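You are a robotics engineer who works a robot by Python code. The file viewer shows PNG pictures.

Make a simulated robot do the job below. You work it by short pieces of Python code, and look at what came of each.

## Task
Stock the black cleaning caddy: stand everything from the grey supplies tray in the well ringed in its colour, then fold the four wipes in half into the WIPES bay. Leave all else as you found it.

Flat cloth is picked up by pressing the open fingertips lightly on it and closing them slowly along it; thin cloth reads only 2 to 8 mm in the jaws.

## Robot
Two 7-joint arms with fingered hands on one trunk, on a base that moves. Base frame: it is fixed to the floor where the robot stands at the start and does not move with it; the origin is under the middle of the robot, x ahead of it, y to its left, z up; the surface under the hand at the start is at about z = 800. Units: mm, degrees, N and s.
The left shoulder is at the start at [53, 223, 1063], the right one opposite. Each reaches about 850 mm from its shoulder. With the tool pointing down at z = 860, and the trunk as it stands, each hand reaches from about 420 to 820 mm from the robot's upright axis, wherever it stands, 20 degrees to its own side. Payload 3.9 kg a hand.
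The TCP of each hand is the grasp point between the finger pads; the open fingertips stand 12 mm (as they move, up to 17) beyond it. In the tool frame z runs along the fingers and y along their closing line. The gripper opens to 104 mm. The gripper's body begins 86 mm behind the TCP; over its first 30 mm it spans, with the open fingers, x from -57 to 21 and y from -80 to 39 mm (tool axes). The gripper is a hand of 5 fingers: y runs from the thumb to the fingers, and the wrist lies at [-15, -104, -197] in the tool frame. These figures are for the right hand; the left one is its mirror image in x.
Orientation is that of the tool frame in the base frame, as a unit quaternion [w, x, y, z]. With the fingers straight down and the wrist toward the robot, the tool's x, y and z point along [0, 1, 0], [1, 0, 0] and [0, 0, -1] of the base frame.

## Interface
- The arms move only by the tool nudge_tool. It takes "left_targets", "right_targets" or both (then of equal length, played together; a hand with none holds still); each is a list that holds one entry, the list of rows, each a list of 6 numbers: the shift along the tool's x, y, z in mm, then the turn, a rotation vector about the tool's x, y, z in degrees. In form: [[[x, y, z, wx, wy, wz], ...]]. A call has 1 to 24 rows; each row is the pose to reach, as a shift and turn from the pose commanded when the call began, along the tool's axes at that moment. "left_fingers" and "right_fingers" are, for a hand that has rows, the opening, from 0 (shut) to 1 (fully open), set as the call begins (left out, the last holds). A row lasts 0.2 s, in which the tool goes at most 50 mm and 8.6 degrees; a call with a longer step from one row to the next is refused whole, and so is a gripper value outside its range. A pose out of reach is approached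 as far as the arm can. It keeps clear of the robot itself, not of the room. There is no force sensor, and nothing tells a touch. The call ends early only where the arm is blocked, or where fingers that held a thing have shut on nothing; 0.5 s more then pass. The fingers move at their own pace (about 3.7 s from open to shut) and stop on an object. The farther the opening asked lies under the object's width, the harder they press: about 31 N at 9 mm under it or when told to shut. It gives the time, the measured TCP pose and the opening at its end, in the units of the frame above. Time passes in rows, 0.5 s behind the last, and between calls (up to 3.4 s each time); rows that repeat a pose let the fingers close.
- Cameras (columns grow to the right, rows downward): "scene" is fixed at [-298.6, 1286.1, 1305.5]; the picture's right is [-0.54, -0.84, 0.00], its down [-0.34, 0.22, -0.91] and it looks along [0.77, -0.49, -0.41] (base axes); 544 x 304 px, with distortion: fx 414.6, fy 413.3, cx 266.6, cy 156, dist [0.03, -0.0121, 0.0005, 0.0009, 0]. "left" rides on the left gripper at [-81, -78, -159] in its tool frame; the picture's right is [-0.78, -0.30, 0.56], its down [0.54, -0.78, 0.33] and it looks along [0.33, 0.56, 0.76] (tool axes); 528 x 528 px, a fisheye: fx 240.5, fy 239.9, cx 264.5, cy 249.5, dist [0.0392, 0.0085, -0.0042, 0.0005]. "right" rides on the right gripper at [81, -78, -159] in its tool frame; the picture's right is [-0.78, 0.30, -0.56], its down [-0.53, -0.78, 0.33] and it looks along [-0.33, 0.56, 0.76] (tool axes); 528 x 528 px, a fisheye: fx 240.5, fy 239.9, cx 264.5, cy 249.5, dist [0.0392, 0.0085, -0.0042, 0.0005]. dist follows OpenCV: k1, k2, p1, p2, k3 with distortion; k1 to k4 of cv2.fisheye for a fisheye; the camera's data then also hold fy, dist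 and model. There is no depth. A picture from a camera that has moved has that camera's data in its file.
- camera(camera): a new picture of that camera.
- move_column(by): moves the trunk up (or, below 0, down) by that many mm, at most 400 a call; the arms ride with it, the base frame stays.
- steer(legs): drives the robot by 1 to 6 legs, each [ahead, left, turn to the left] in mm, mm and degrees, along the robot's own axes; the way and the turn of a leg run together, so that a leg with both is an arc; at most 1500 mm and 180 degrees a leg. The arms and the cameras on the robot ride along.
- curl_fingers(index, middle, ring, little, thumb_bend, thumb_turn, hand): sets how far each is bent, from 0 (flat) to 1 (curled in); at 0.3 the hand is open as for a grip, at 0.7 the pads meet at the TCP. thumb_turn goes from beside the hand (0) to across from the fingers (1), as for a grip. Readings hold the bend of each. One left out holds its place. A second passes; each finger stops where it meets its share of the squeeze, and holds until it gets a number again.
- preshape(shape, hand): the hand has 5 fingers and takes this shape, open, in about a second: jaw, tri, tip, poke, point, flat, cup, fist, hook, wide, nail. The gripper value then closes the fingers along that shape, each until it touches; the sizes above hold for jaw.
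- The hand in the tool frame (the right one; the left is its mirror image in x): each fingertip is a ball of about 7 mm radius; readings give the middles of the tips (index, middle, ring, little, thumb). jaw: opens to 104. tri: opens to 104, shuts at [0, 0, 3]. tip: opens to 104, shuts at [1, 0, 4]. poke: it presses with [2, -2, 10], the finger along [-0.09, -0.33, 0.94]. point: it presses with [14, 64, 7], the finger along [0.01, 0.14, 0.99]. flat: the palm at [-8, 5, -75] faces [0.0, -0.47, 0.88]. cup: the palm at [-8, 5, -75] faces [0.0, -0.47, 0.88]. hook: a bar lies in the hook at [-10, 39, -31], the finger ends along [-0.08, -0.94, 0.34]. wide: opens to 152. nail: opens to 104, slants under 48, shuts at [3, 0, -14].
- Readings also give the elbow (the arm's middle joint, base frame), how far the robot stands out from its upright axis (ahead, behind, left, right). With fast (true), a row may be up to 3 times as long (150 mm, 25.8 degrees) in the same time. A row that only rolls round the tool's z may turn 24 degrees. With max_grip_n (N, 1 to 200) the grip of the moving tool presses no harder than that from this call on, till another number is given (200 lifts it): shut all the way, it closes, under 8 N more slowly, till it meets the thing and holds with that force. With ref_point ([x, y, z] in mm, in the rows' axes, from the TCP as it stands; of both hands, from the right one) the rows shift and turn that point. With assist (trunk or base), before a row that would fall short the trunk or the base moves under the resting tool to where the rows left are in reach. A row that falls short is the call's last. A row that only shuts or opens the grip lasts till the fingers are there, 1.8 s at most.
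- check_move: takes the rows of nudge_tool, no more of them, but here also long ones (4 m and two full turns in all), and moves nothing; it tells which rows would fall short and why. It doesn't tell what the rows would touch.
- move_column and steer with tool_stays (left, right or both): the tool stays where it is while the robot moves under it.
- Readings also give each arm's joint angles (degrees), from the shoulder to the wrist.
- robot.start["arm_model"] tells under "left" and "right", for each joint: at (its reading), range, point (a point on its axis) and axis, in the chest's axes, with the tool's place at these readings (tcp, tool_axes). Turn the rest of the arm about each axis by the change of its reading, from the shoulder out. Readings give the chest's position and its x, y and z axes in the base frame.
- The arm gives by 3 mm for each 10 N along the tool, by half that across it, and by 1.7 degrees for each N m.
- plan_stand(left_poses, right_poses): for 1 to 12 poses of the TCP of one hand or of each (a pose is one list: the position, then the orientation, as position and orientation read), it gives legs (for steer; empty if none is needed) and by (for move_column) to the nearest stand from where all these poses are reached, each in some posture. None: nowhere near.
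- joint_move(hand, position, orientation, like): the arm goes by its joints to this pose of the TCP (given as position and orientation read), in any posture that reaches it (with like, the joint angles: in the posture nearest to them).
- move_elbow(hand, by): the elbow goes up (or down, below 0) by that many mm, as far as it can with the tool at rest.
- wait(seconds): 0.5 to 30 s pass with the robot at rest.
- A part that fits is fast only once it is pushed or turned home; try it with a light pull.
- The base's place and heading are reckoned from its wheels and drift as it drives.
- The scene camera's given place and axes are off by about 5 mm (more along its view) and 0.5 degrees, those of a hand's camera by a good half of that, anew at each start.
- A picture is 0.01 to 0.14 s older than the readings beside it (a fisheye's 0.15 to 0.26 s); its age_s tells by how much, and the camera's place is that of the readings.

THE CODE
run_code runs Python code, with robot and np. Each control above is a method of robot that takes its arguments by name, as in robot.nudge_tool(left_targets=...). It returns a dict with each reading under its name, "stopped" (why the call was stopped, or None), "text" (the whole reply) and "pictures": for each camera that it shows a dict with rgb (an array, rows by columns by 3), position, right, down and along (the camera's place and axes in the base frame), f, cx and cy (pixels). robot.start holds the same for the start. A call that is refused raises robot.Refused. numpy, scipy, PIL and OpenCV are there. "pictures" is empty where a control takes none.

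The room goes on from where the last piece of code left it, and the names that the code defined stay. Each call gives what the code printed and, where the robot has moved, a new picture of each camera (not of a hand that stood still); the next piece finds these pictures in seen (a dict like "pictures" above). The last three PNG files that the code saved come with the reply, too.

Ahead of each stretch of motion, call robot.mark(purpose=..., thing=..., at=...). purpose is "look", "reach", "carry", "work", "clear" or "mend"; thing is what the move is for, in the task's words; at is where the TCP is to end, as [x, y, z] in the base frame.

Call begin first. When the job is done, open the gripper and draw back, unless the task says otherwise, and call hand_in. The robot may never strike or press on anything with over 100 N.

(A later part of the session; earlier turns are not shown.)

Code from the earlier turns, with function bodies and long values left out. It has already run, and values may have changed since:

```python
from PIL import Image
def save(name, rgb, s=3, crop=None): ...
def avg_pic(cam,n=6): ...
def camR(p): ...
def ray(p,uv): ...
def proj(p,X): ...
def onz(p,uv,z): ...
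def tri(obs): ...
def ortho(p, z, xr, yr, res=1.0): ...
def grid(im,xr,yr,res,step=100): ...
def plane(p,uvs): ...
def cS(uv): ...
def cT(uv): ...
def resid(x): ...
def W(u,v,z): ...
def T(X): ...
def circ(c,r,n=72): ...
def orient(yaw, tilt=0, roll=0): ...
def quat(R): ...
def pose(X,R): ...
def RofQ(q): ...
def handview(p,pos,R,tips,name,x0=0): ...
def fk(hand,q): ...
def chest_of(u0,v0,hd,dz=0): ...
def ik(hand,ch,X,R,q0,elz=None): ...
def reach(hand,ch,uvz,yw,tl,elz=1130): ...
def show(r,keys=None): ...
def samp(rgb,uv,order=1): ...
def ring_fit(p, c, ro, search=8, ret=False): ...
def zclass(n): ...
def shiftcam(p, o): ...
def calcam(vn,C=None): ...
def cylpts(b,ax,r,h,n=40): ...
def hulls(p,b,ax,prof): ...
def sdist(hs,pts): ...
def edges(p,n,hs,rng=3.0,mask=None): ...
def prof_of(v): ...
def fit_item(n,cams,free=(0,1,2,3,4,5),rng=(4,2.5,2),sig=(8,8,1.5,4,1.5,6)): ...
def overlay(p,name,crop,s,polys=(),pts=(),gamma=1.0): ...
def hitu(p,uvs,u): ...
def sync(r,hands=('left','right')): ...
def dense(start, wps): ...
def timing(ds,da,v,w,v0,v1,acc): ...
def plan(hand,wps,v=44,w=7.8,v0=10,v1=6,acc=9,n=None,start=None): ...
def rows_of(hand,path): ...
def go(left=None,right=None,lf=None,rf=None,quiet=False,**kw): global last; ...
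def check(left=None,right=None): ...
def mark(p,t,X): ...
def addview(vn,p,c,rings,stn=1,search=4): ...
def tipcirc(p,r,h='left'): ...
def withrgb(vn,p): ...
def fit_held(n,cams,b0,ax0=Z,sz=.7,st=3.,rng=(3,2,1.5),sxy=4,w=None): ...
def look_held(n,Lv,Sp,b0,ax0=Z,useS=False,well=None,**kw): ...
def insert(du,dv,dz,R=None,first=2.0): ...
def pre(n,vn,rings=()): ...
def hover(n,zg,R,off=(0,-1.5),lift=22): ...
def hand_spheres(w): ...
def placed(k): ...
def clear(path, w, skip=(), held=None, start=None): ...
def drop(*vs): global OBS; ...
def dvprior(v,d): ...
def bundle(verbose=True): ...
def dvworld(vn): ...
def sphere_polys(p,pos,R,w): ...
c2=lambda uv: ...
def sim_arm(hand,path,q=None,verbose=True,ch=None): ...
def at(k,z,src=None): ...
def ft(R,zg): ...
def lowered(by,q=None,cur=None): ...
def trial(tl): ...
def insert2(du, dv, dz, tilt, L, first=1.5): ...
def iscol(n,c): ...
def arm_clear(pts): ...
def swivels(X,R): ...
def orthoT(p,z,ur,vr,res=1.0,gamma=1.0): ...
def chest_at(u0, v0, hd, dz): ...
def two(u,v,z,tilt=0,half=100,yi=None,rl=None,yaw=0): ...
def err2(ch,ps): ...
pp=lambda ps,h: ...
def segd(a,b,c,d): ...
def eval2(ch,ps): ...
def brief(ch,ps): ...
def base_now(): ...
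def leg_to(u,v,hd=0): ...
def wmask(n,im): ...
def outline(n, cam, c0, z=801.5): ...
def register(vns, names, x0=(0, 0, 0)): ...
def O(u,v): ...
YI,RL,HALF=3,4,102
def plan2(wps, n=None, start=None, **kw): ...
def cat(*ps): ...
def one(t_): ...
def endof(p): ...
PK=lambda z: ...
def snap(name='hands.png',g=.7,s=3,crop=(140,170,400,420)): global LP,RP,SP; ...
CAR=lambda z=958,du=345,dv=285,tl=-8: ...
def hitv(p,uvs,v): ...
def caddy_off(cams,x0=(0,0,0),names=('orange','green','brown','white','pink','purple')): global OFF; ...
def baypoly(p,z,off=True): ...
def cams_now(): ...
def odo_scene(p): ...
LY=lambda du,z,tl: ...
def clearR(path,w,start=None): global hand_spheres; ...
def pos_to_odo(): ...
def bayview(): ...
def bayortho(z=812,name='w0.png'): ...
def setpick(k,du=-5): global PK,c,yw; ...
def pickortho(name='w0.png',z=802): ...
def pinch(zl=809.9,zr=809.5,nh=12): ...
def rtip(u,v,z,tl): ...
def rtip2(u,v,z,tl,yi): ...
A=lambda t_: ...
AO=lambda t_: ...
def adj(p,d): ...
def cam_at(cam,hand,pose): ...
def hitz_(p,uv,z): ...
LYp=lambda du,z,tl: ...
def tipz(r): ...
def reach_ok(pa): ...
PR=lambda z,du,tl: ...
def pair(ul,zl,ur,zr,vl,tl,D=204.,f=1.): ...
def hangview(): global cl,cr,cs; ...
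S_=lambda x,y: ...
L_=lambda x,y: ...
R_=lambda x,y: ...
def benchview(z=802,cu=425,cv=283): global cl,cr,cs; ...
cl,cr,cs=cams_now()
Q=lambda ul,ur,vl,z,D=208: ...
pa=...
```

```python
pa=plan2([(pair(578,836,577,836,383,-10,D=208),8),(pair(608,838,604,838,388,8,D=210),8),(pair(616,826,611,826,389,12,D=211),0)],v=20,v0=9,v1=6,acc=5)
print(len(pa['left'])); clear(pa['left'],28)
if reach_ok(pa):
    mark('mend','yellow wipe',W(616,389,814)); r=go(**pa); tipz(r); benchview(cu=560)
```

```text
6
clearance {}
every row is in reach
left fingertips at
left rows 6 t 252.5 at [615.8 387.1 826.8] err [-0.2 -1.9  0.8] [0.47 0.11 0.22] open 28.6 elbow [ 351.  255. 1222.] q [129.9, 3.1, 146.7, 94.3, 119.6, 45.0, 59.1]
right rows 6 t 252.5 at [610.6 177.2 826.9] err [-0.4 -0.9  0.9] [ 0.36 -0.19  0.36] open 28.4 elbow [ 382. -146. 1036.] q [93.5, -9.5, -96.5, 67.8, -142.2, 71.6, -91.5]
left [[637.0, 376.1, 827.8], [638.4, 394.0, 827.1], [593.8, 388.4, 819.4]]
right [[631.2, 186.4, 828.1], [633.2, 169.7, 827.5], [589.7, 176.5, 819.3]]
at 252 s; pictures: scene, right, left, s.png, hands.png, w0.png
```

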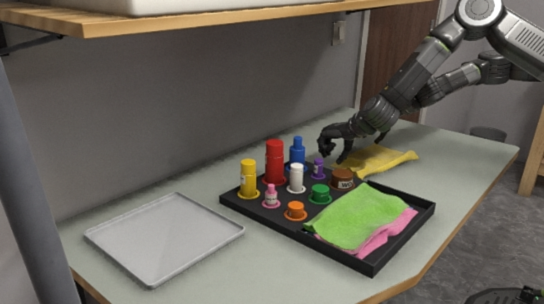

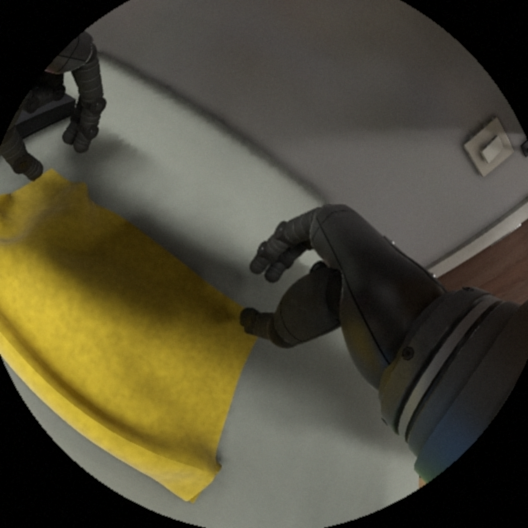

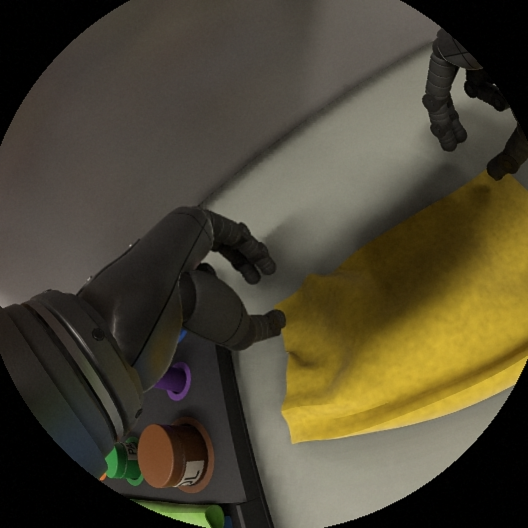

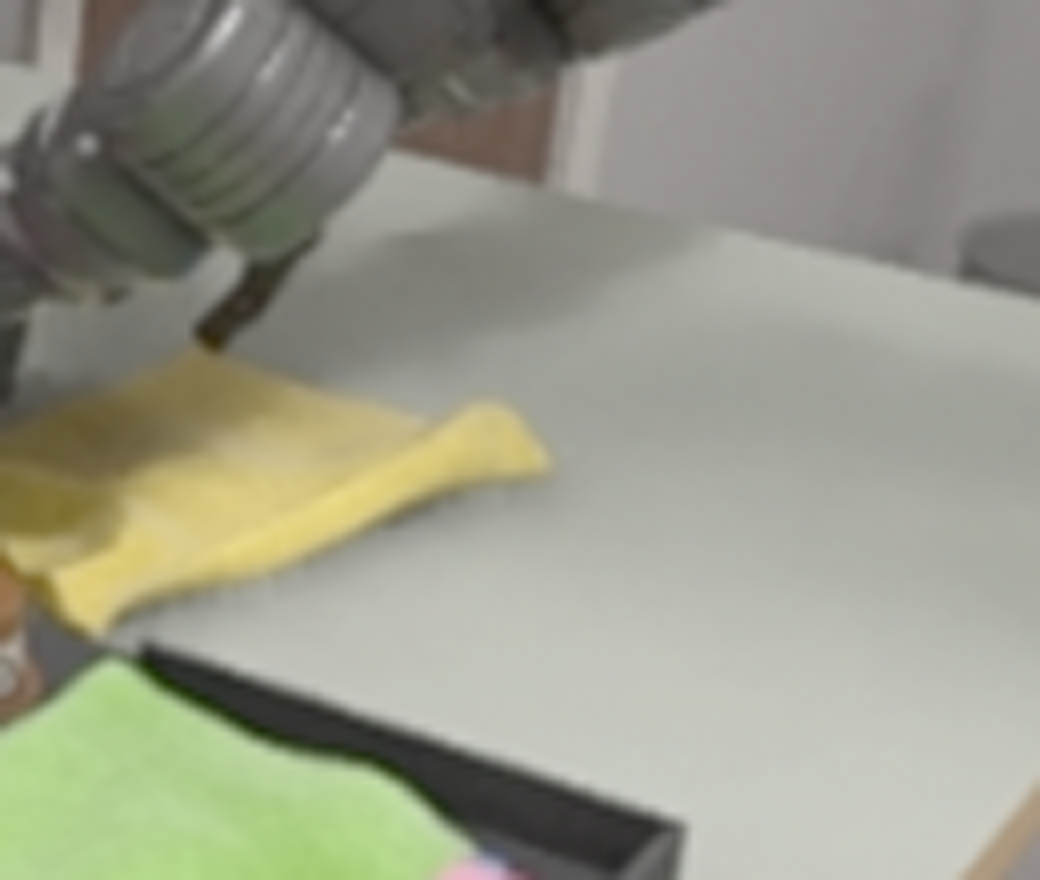

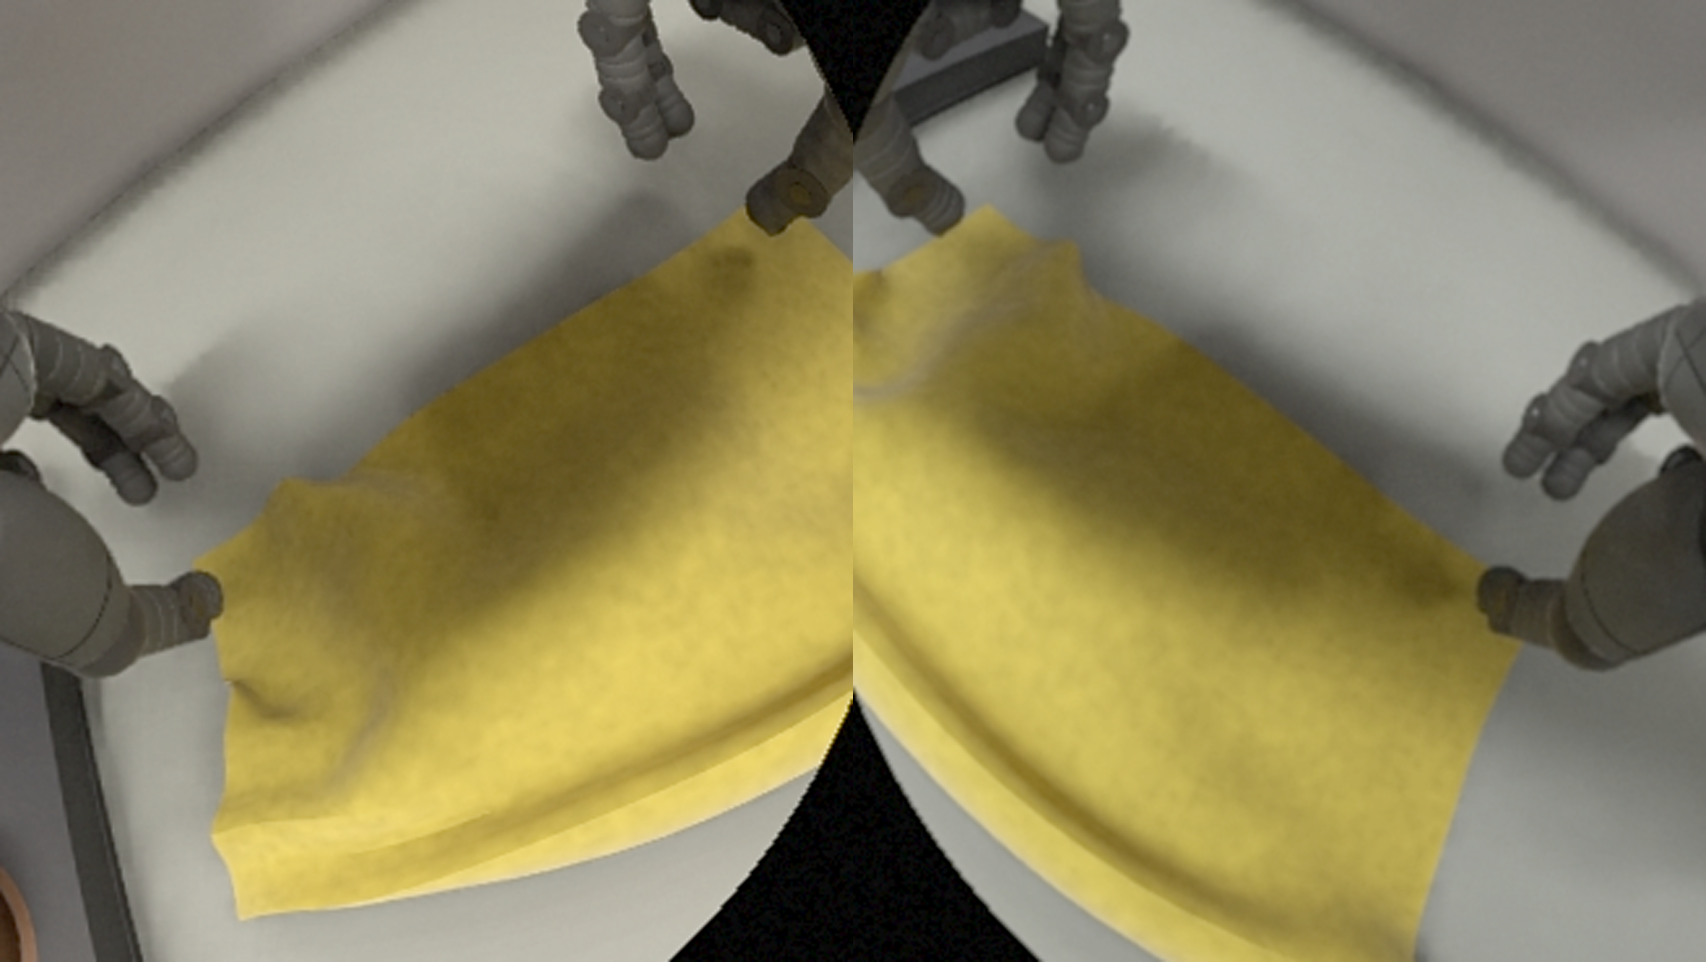

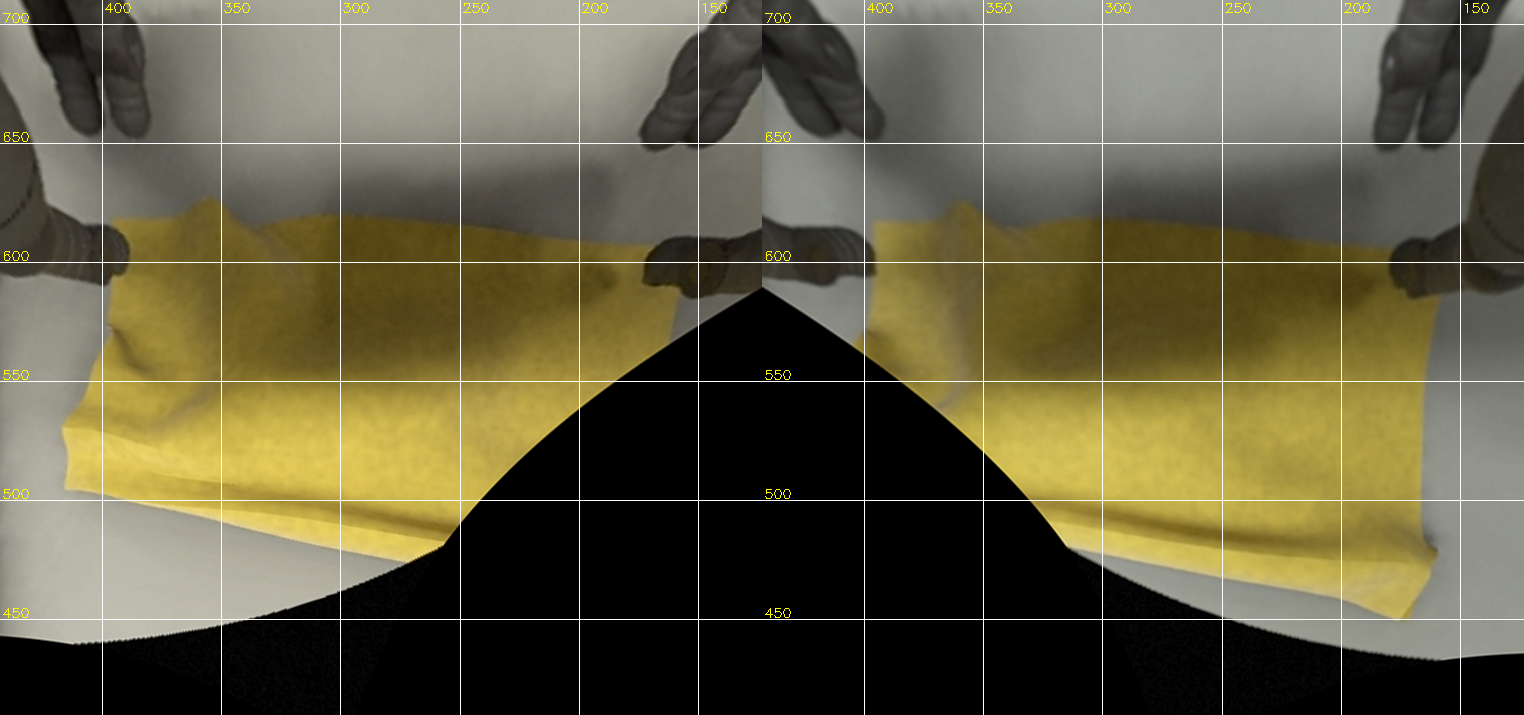

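```python
Q=lambda ul,ur,vl,z,D=212:pair(ul,z,ur,z,vl,12,D=D)
pa=cat(one(Q(622,613,390,820)),one(Q(623,613,390,815.5)),one(Q(623,613,390,812.6)))
pa=cat(pa,plan2([(Q(703,690,385,812.4,D=217),0)],start=endof(pa),v=15,v0=5,v1=6,acc=4))
print(len(pa['left'])); clear(pa['left'],28)
if reach_ok(pa):
    mark('mend','yellow wipe',pa['left'][-1][0]); r=go(**pa); tipz(r); benchview(cu=600)
```

```text
10
clearance {}
every row is in reach
left fingertips at
left rows 10 t 254.9 at [702.7 383.1 817. ] err [-0.3 -1.9  4.6] [0.32 0.35 0.38] open 28.6 elbow [ 383.  235. 1143.] q [114.6, -0.9, 136.2, 68.7, 114.8, 47.0, 84.1]
right rows 10 t 254.9 at [688.6 168.1 816.1] err [-1.4 -0.3  3.7] [ 0.17 -0.    0.44] open 28.9 elbow [ 368. -104. 1025.] q [91.1, -17.3, -95.0, 40.0, -138.5, 58.4, -104.9]
left [[723.5, 371.3, 817.9], [725.5, 389.1, 817.2], [681.0, 385.5, 808.8]]
right [[709.5, 176.6, 817.2], [710.9, 159.8, 816.6], [667.7, 168.1, 808.6]]
at 255 s; pictures: scene, right, left, s.png, hands.png, w0.png
```

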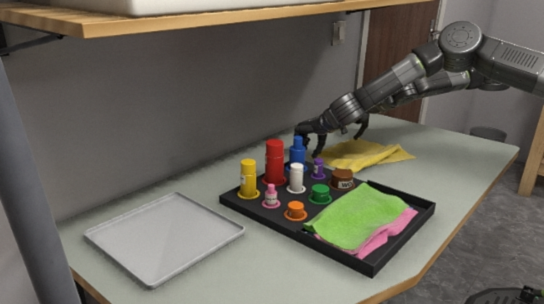

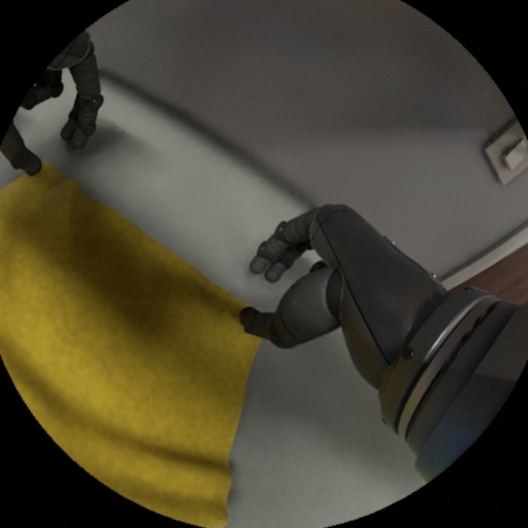

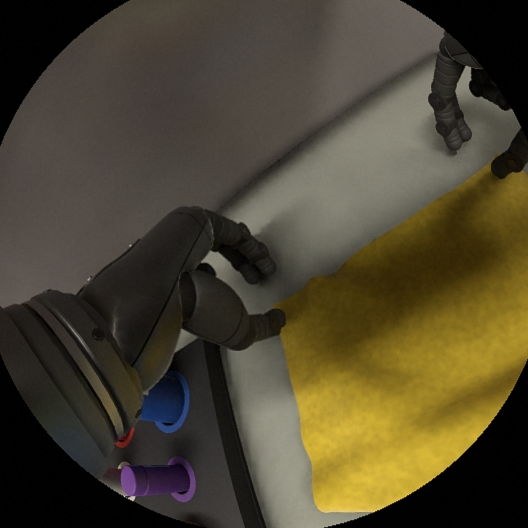

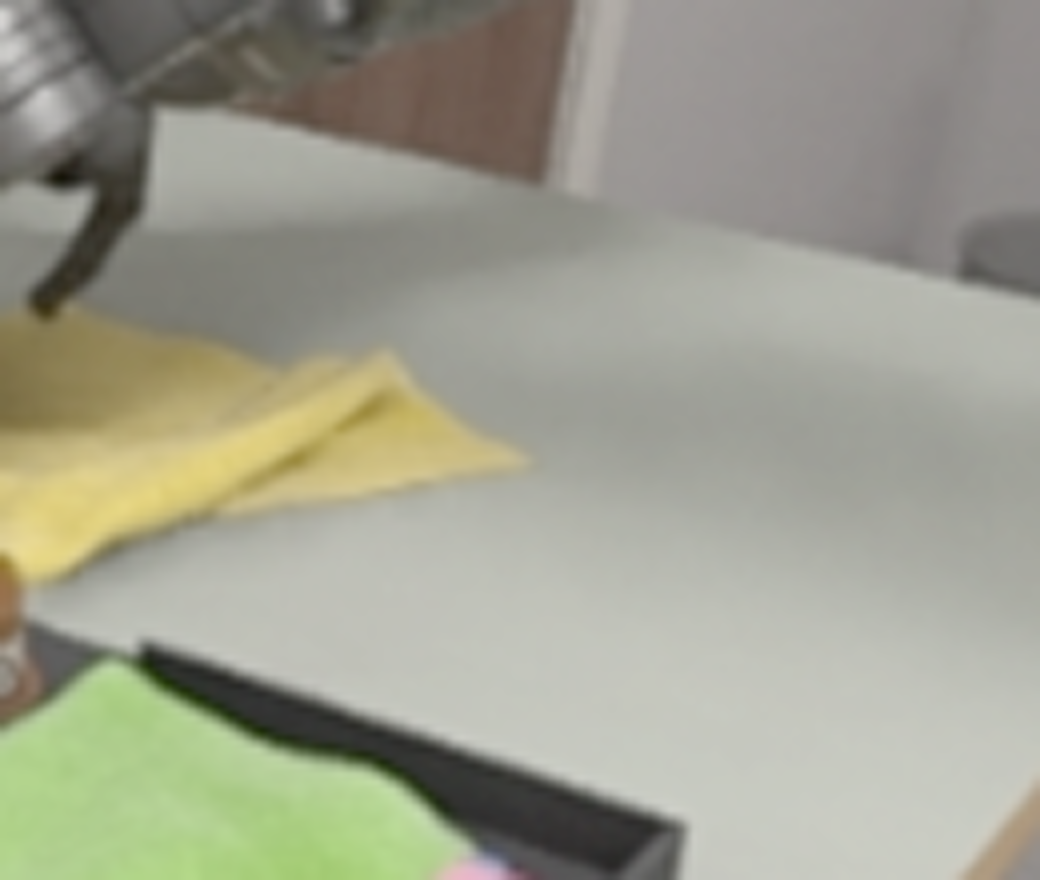

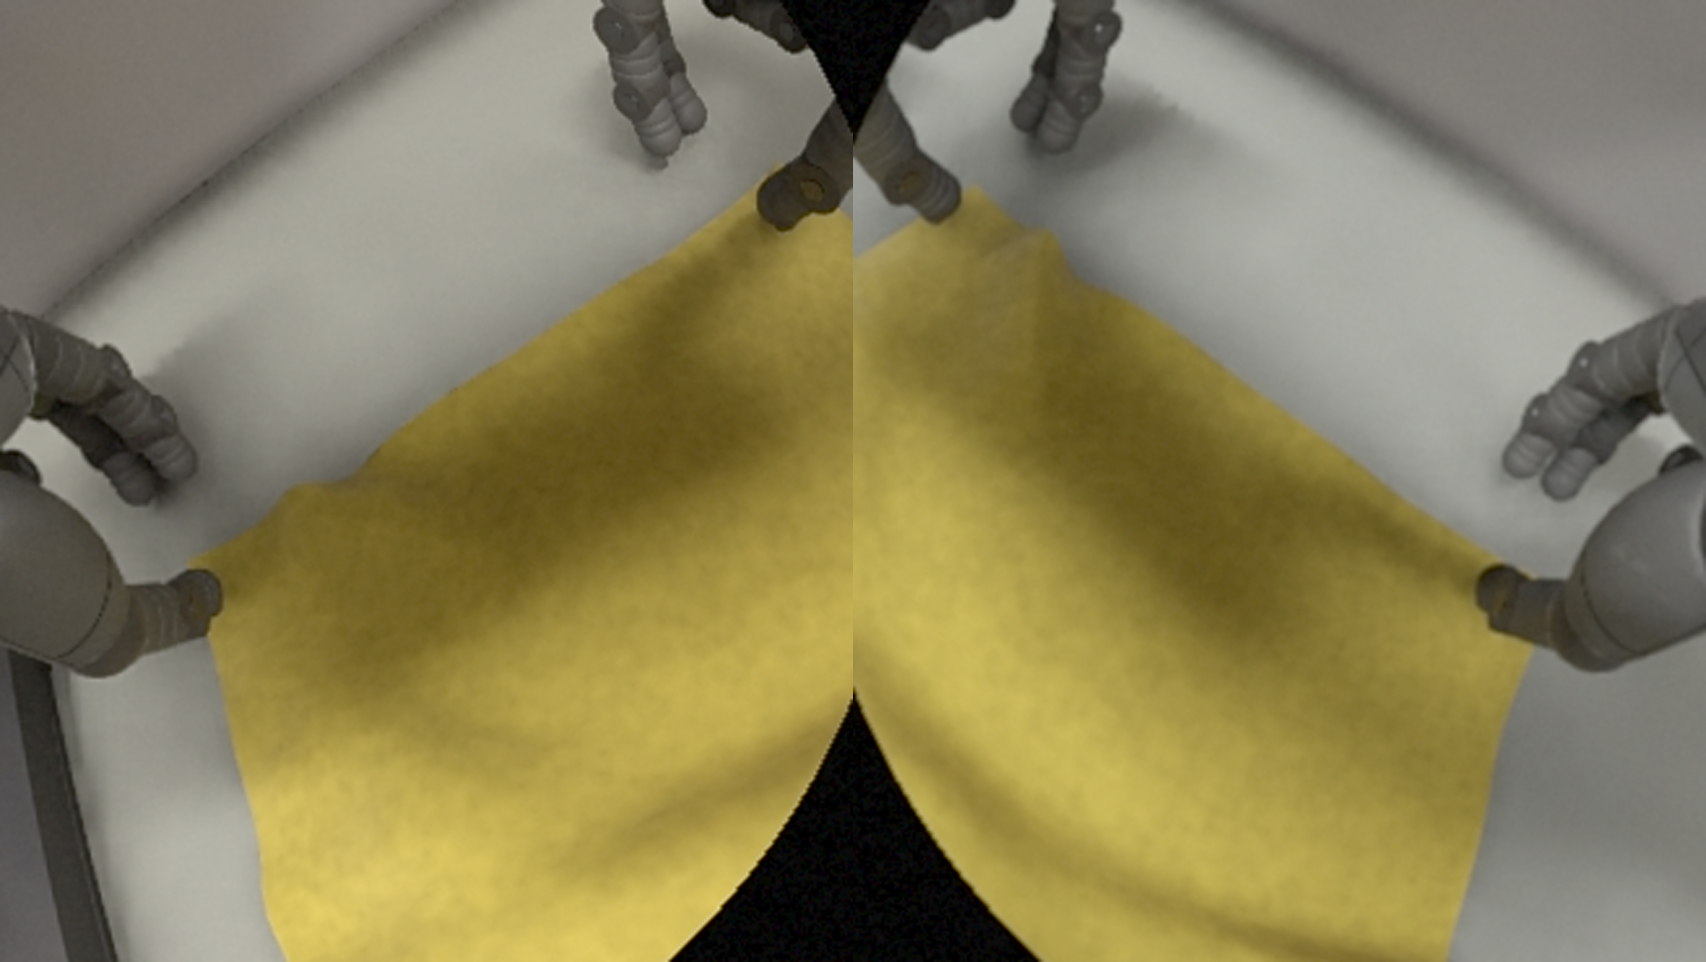

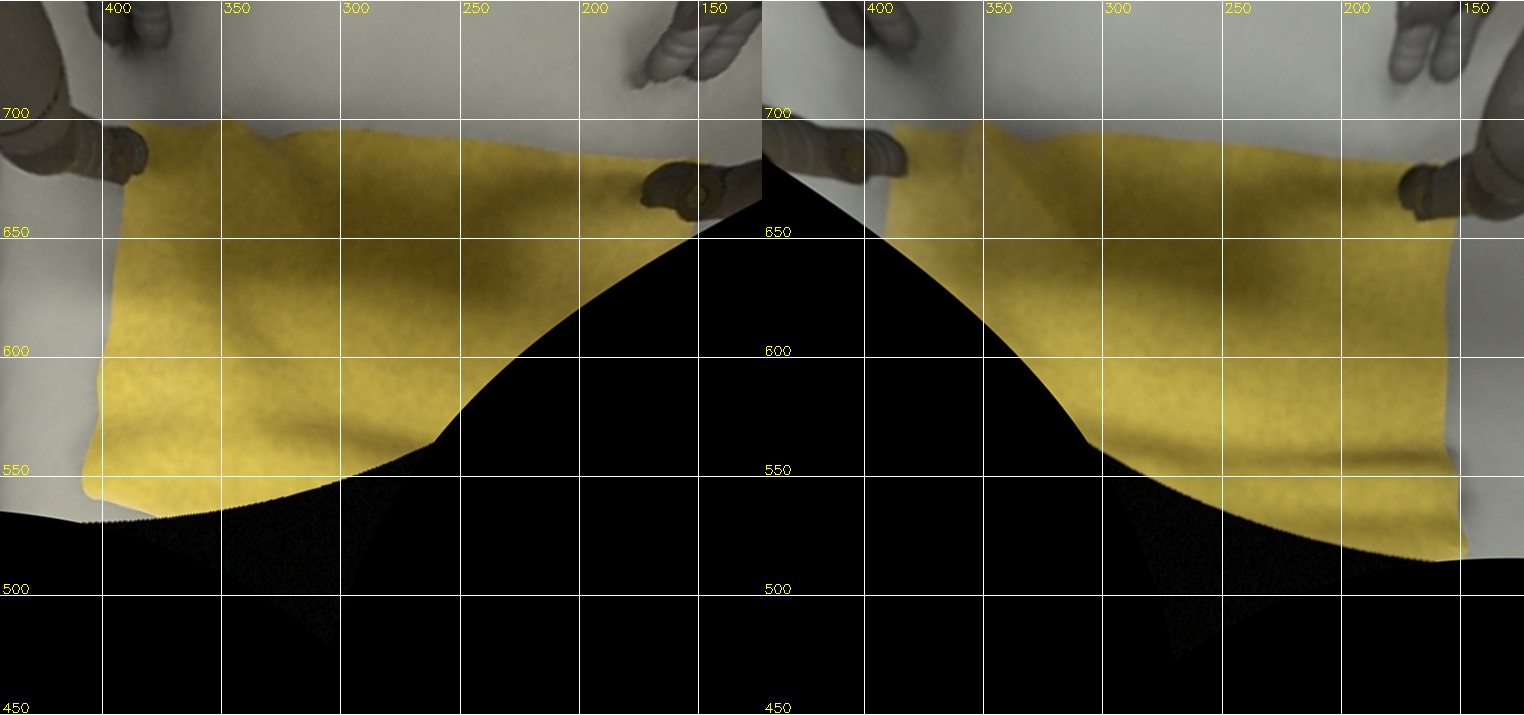

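```python
pa=plan2([(pair(784,813.6,730,813.6,334,15,D=217),0)],v=15,v0=5,v1=6,acc=4)
print(len(pa['left']),T(pa['right'][-1][0]).round(0)); clear(pa['left'],28); sim_arm('left',pa['left']); sim_arm('right',pa['right'])
if reach_ok(pa):
    mark('mend','yellow wipe',pa['left'][-1][0]); r=go(**pa); tipz(r); benchview(cu=650,cv=260); overlay(cs,'s.png',(300,115,430,185),9,[],[],.6)
```

```text
8 [730. 124. 814.]
clearance {}
  arm: shelf (119, 0.0, [709.0, 381.0, 812.0], [384.0, 241.0, 1134.0]) err 0.0 end q [100.   6. 134.  31. 105.  47. 102.] elbow [ 387.  275. 1064.] min q4 31
  arm: shelf (192, 1.0, [693.0, 165.0, 812.0], [363.0, -95.0, 1022.0]) err 4.6 end q [  88.  -20.  -90.   28. -148.   59. -102.] elbow [ 359.  -90. 1013.] min q4 28
every row is in reach
left fingertips at
left rows 8 t 257.0 at [783.8 333.  817.3] err [-0.2 -1.   3.7] [ 0.58  0.24 -0.17] open 30.5 elbow [ 389.  263. 1065.] q [100.4, 3.5, 126.8, 34.0, 111.9, 49.4, 102.1]
right rows 8 t 257.0 at [729.9 124.7 816.8] err [-0.1  0.9  3.2] [0.34 0.29 0.13] open 30.8 elbow [ 357.  -81. 1023.] q [90.5, -21.5, -96.1, 25.5, -140.1, 57.8, -102.0]
left [[801.8, 317.3, 819.3], [807.4, 334.3, 818.6], [764.4, 338.6, 809.8]]
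right [[752.0, 129.0, 818.8], [750.1, 112.3, 818.3], [707.9, 128.7, 808.3]]
at 257 s; pictures: scene, right, left, hands.png, w0.png, s.png
```

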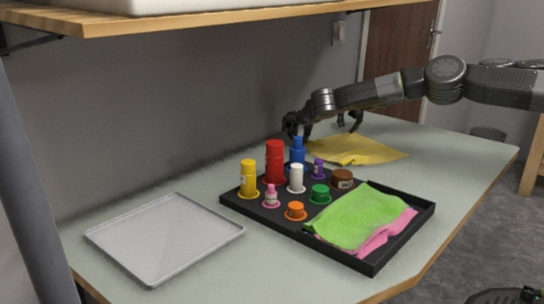

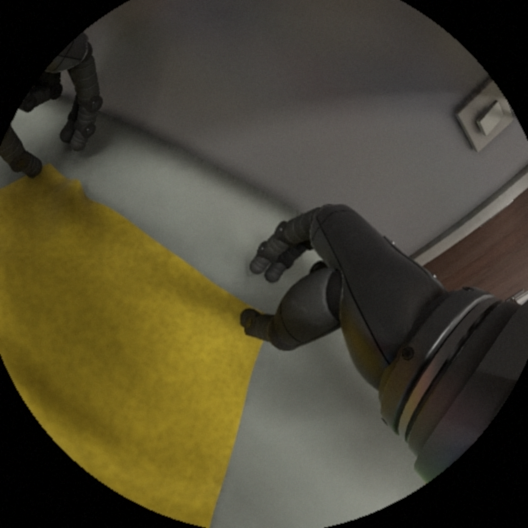

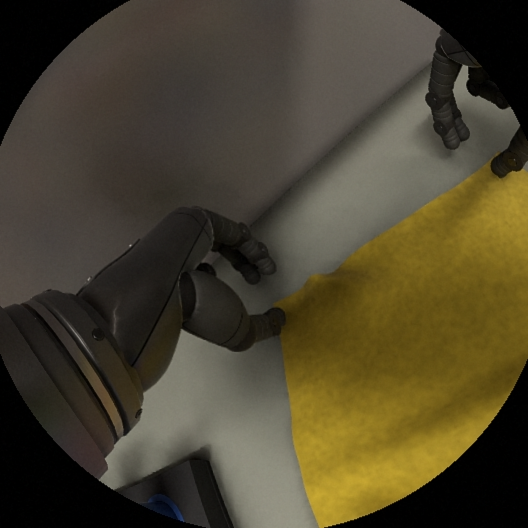

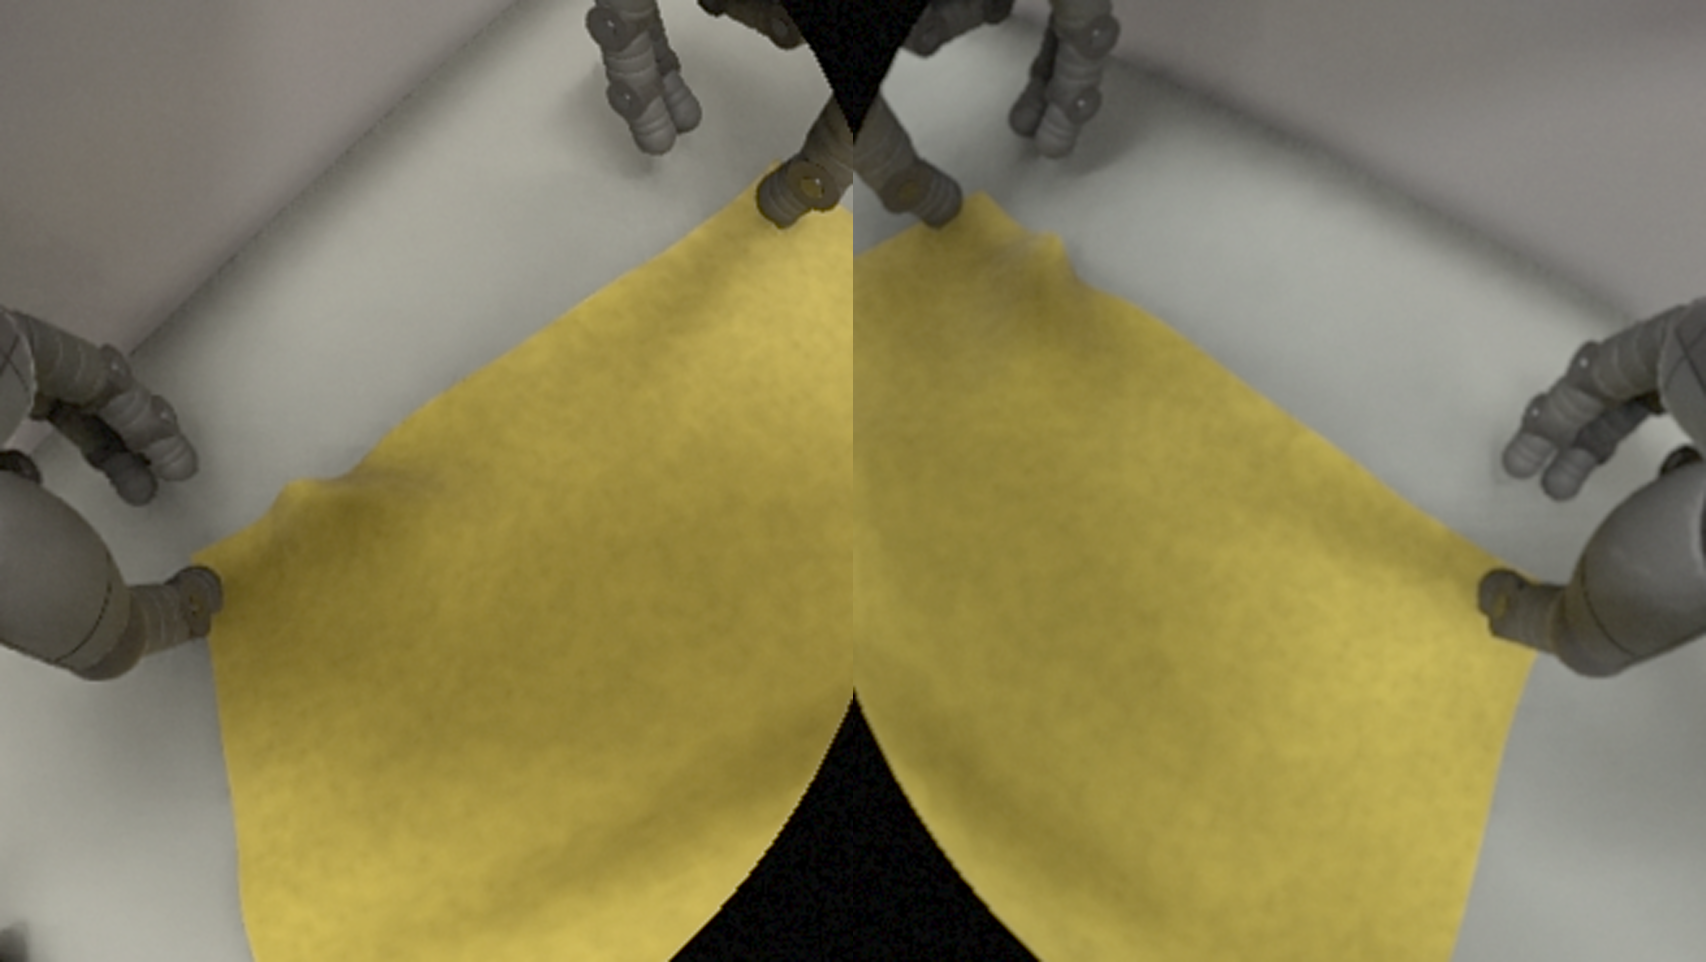

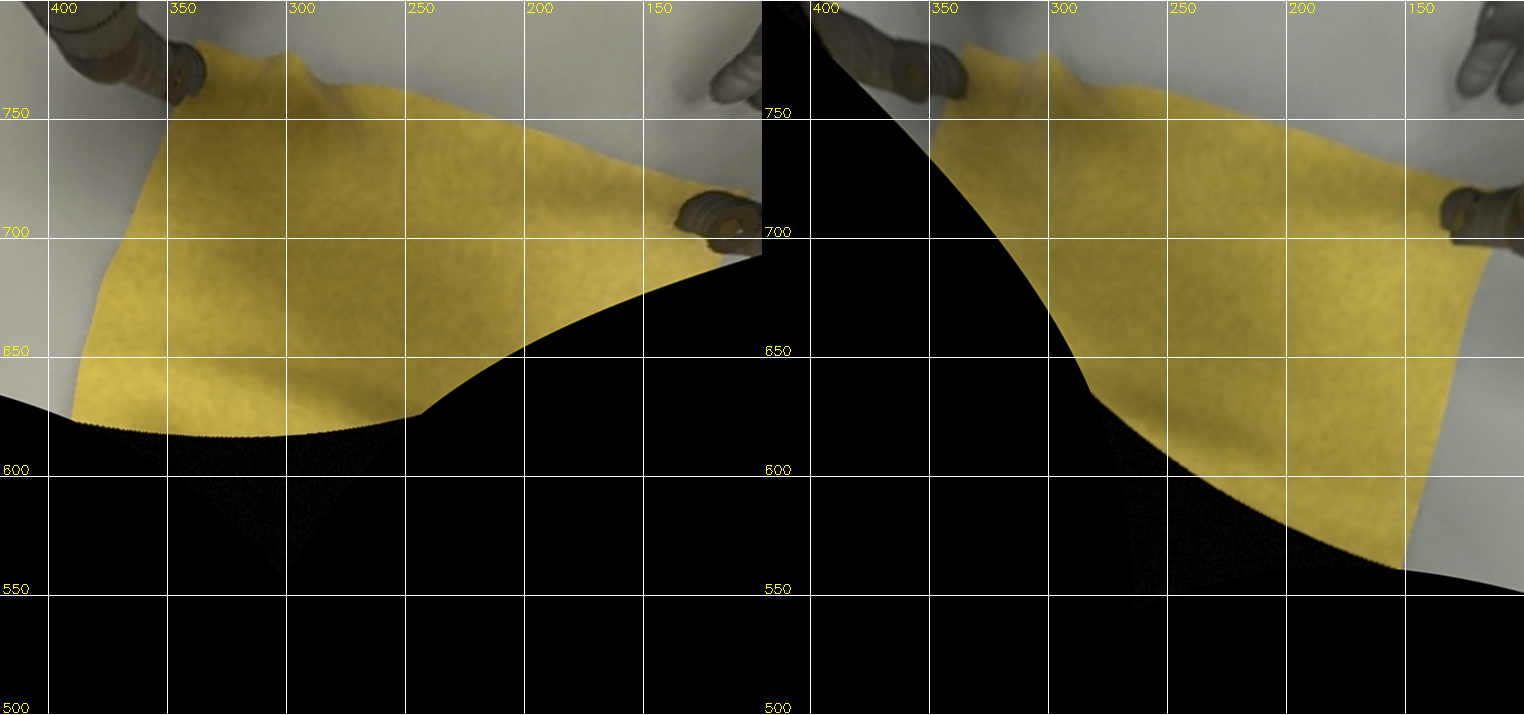

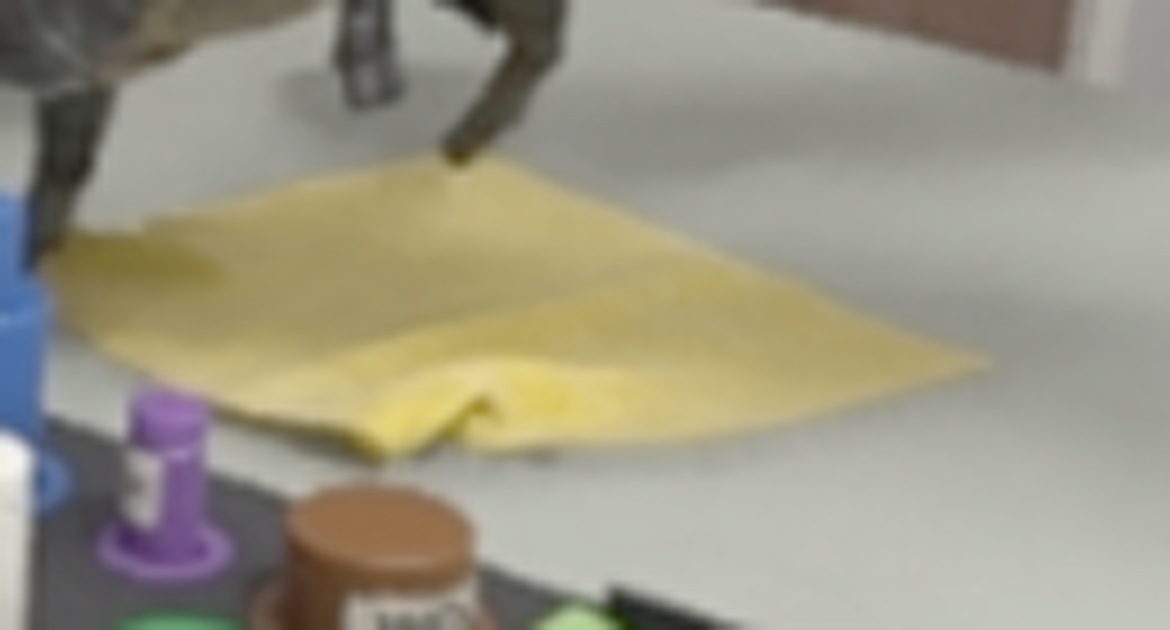

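```python
c=np.array([633.,260.]); yw=-14.7
PK=lambda z,du=0,dv=0,tl=0:two(c[0]+du,c[1]+dv,z,tl,half=HALF,yaw=yw)
pa=plan2([(pair(778,842,724,842,336,13,D=215),15),(PK(858,25,-6,3),15),(PK(846,tl=1),0)],v=28,v0=8,v1=6,acc=6)
print(len(pa['left'])); clear(pa['left'],49); sim_arm('left',pa['left']); sim_arm('right',pa['right'])
if reach_ok(pa):
    mark('mend','yellow wipe',PK(809)['left'][0]); r=go(**pa,lf=49/102,rf=49/102); tipz(r); benchview(cu=640,cv=260)
    ur=(470,800); vr=(90,420)
    Image.fromarray(np.hstack([grid(orthoT(k,802,ur,vr,.4,.7),ur,vr,.4,50) for k in(cl,cr)])).save('w0.png'); overlay(cs,'s.png',(300,115,430,185),9,[],[],.6)
```

```text
9
clearance {}
  arm: shelf (103, 0.3, [677.0, 354.0, 854.0], [382.0, 207.0, 1144.0]) err 0.0 end q [114.  -7. 123.  71. 105.  64.  92.] elbow [ 381.  202. 1146.] min q4 33
  arm: shelf (130, 1.0, [625.0, 157.0, 854.0], [375.0, -120.0, 1039.0]) err 3.4 end q [  92.  -14.  -86.   57. -136.   83.  -95.] elbow [ 376. -123. 1034.] min q4 29
every row is in reach
left fingertips at
left rows 9 t 259.3 at [659.9 356.1 847. ] err [ 1.  -2.6  1. ] [ 0.28 -0.18  0.01] open 50.0 elbow [ 368.  229. 1186.] q [122.4, -2.0, 137.8, 72.2, 92.9, 53.9, 89.8]
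right rows 9 t 259.3 at [607.1 159.9 846.1] err [-0.  -1.5  0.1] [ 0.08 -0.33  0.09] open 50.2 elbow [ 378. -129. 1049.] q [95.3, -12.5, -90.3, 59.4, -131.2, 81.7, -91.7]
left [[688.4, 337.1, 844.2], [693.3, 354.5, 843.2], [627.2, 365.8, 843.9]]
right [[640.9, 161.3, 843.0], [636.8, 145.5, 843.0], [575.3, 166.7, 841.8]]
at 259 s; pictures: scene, right, left, hands.png, w0.png, s.png
```

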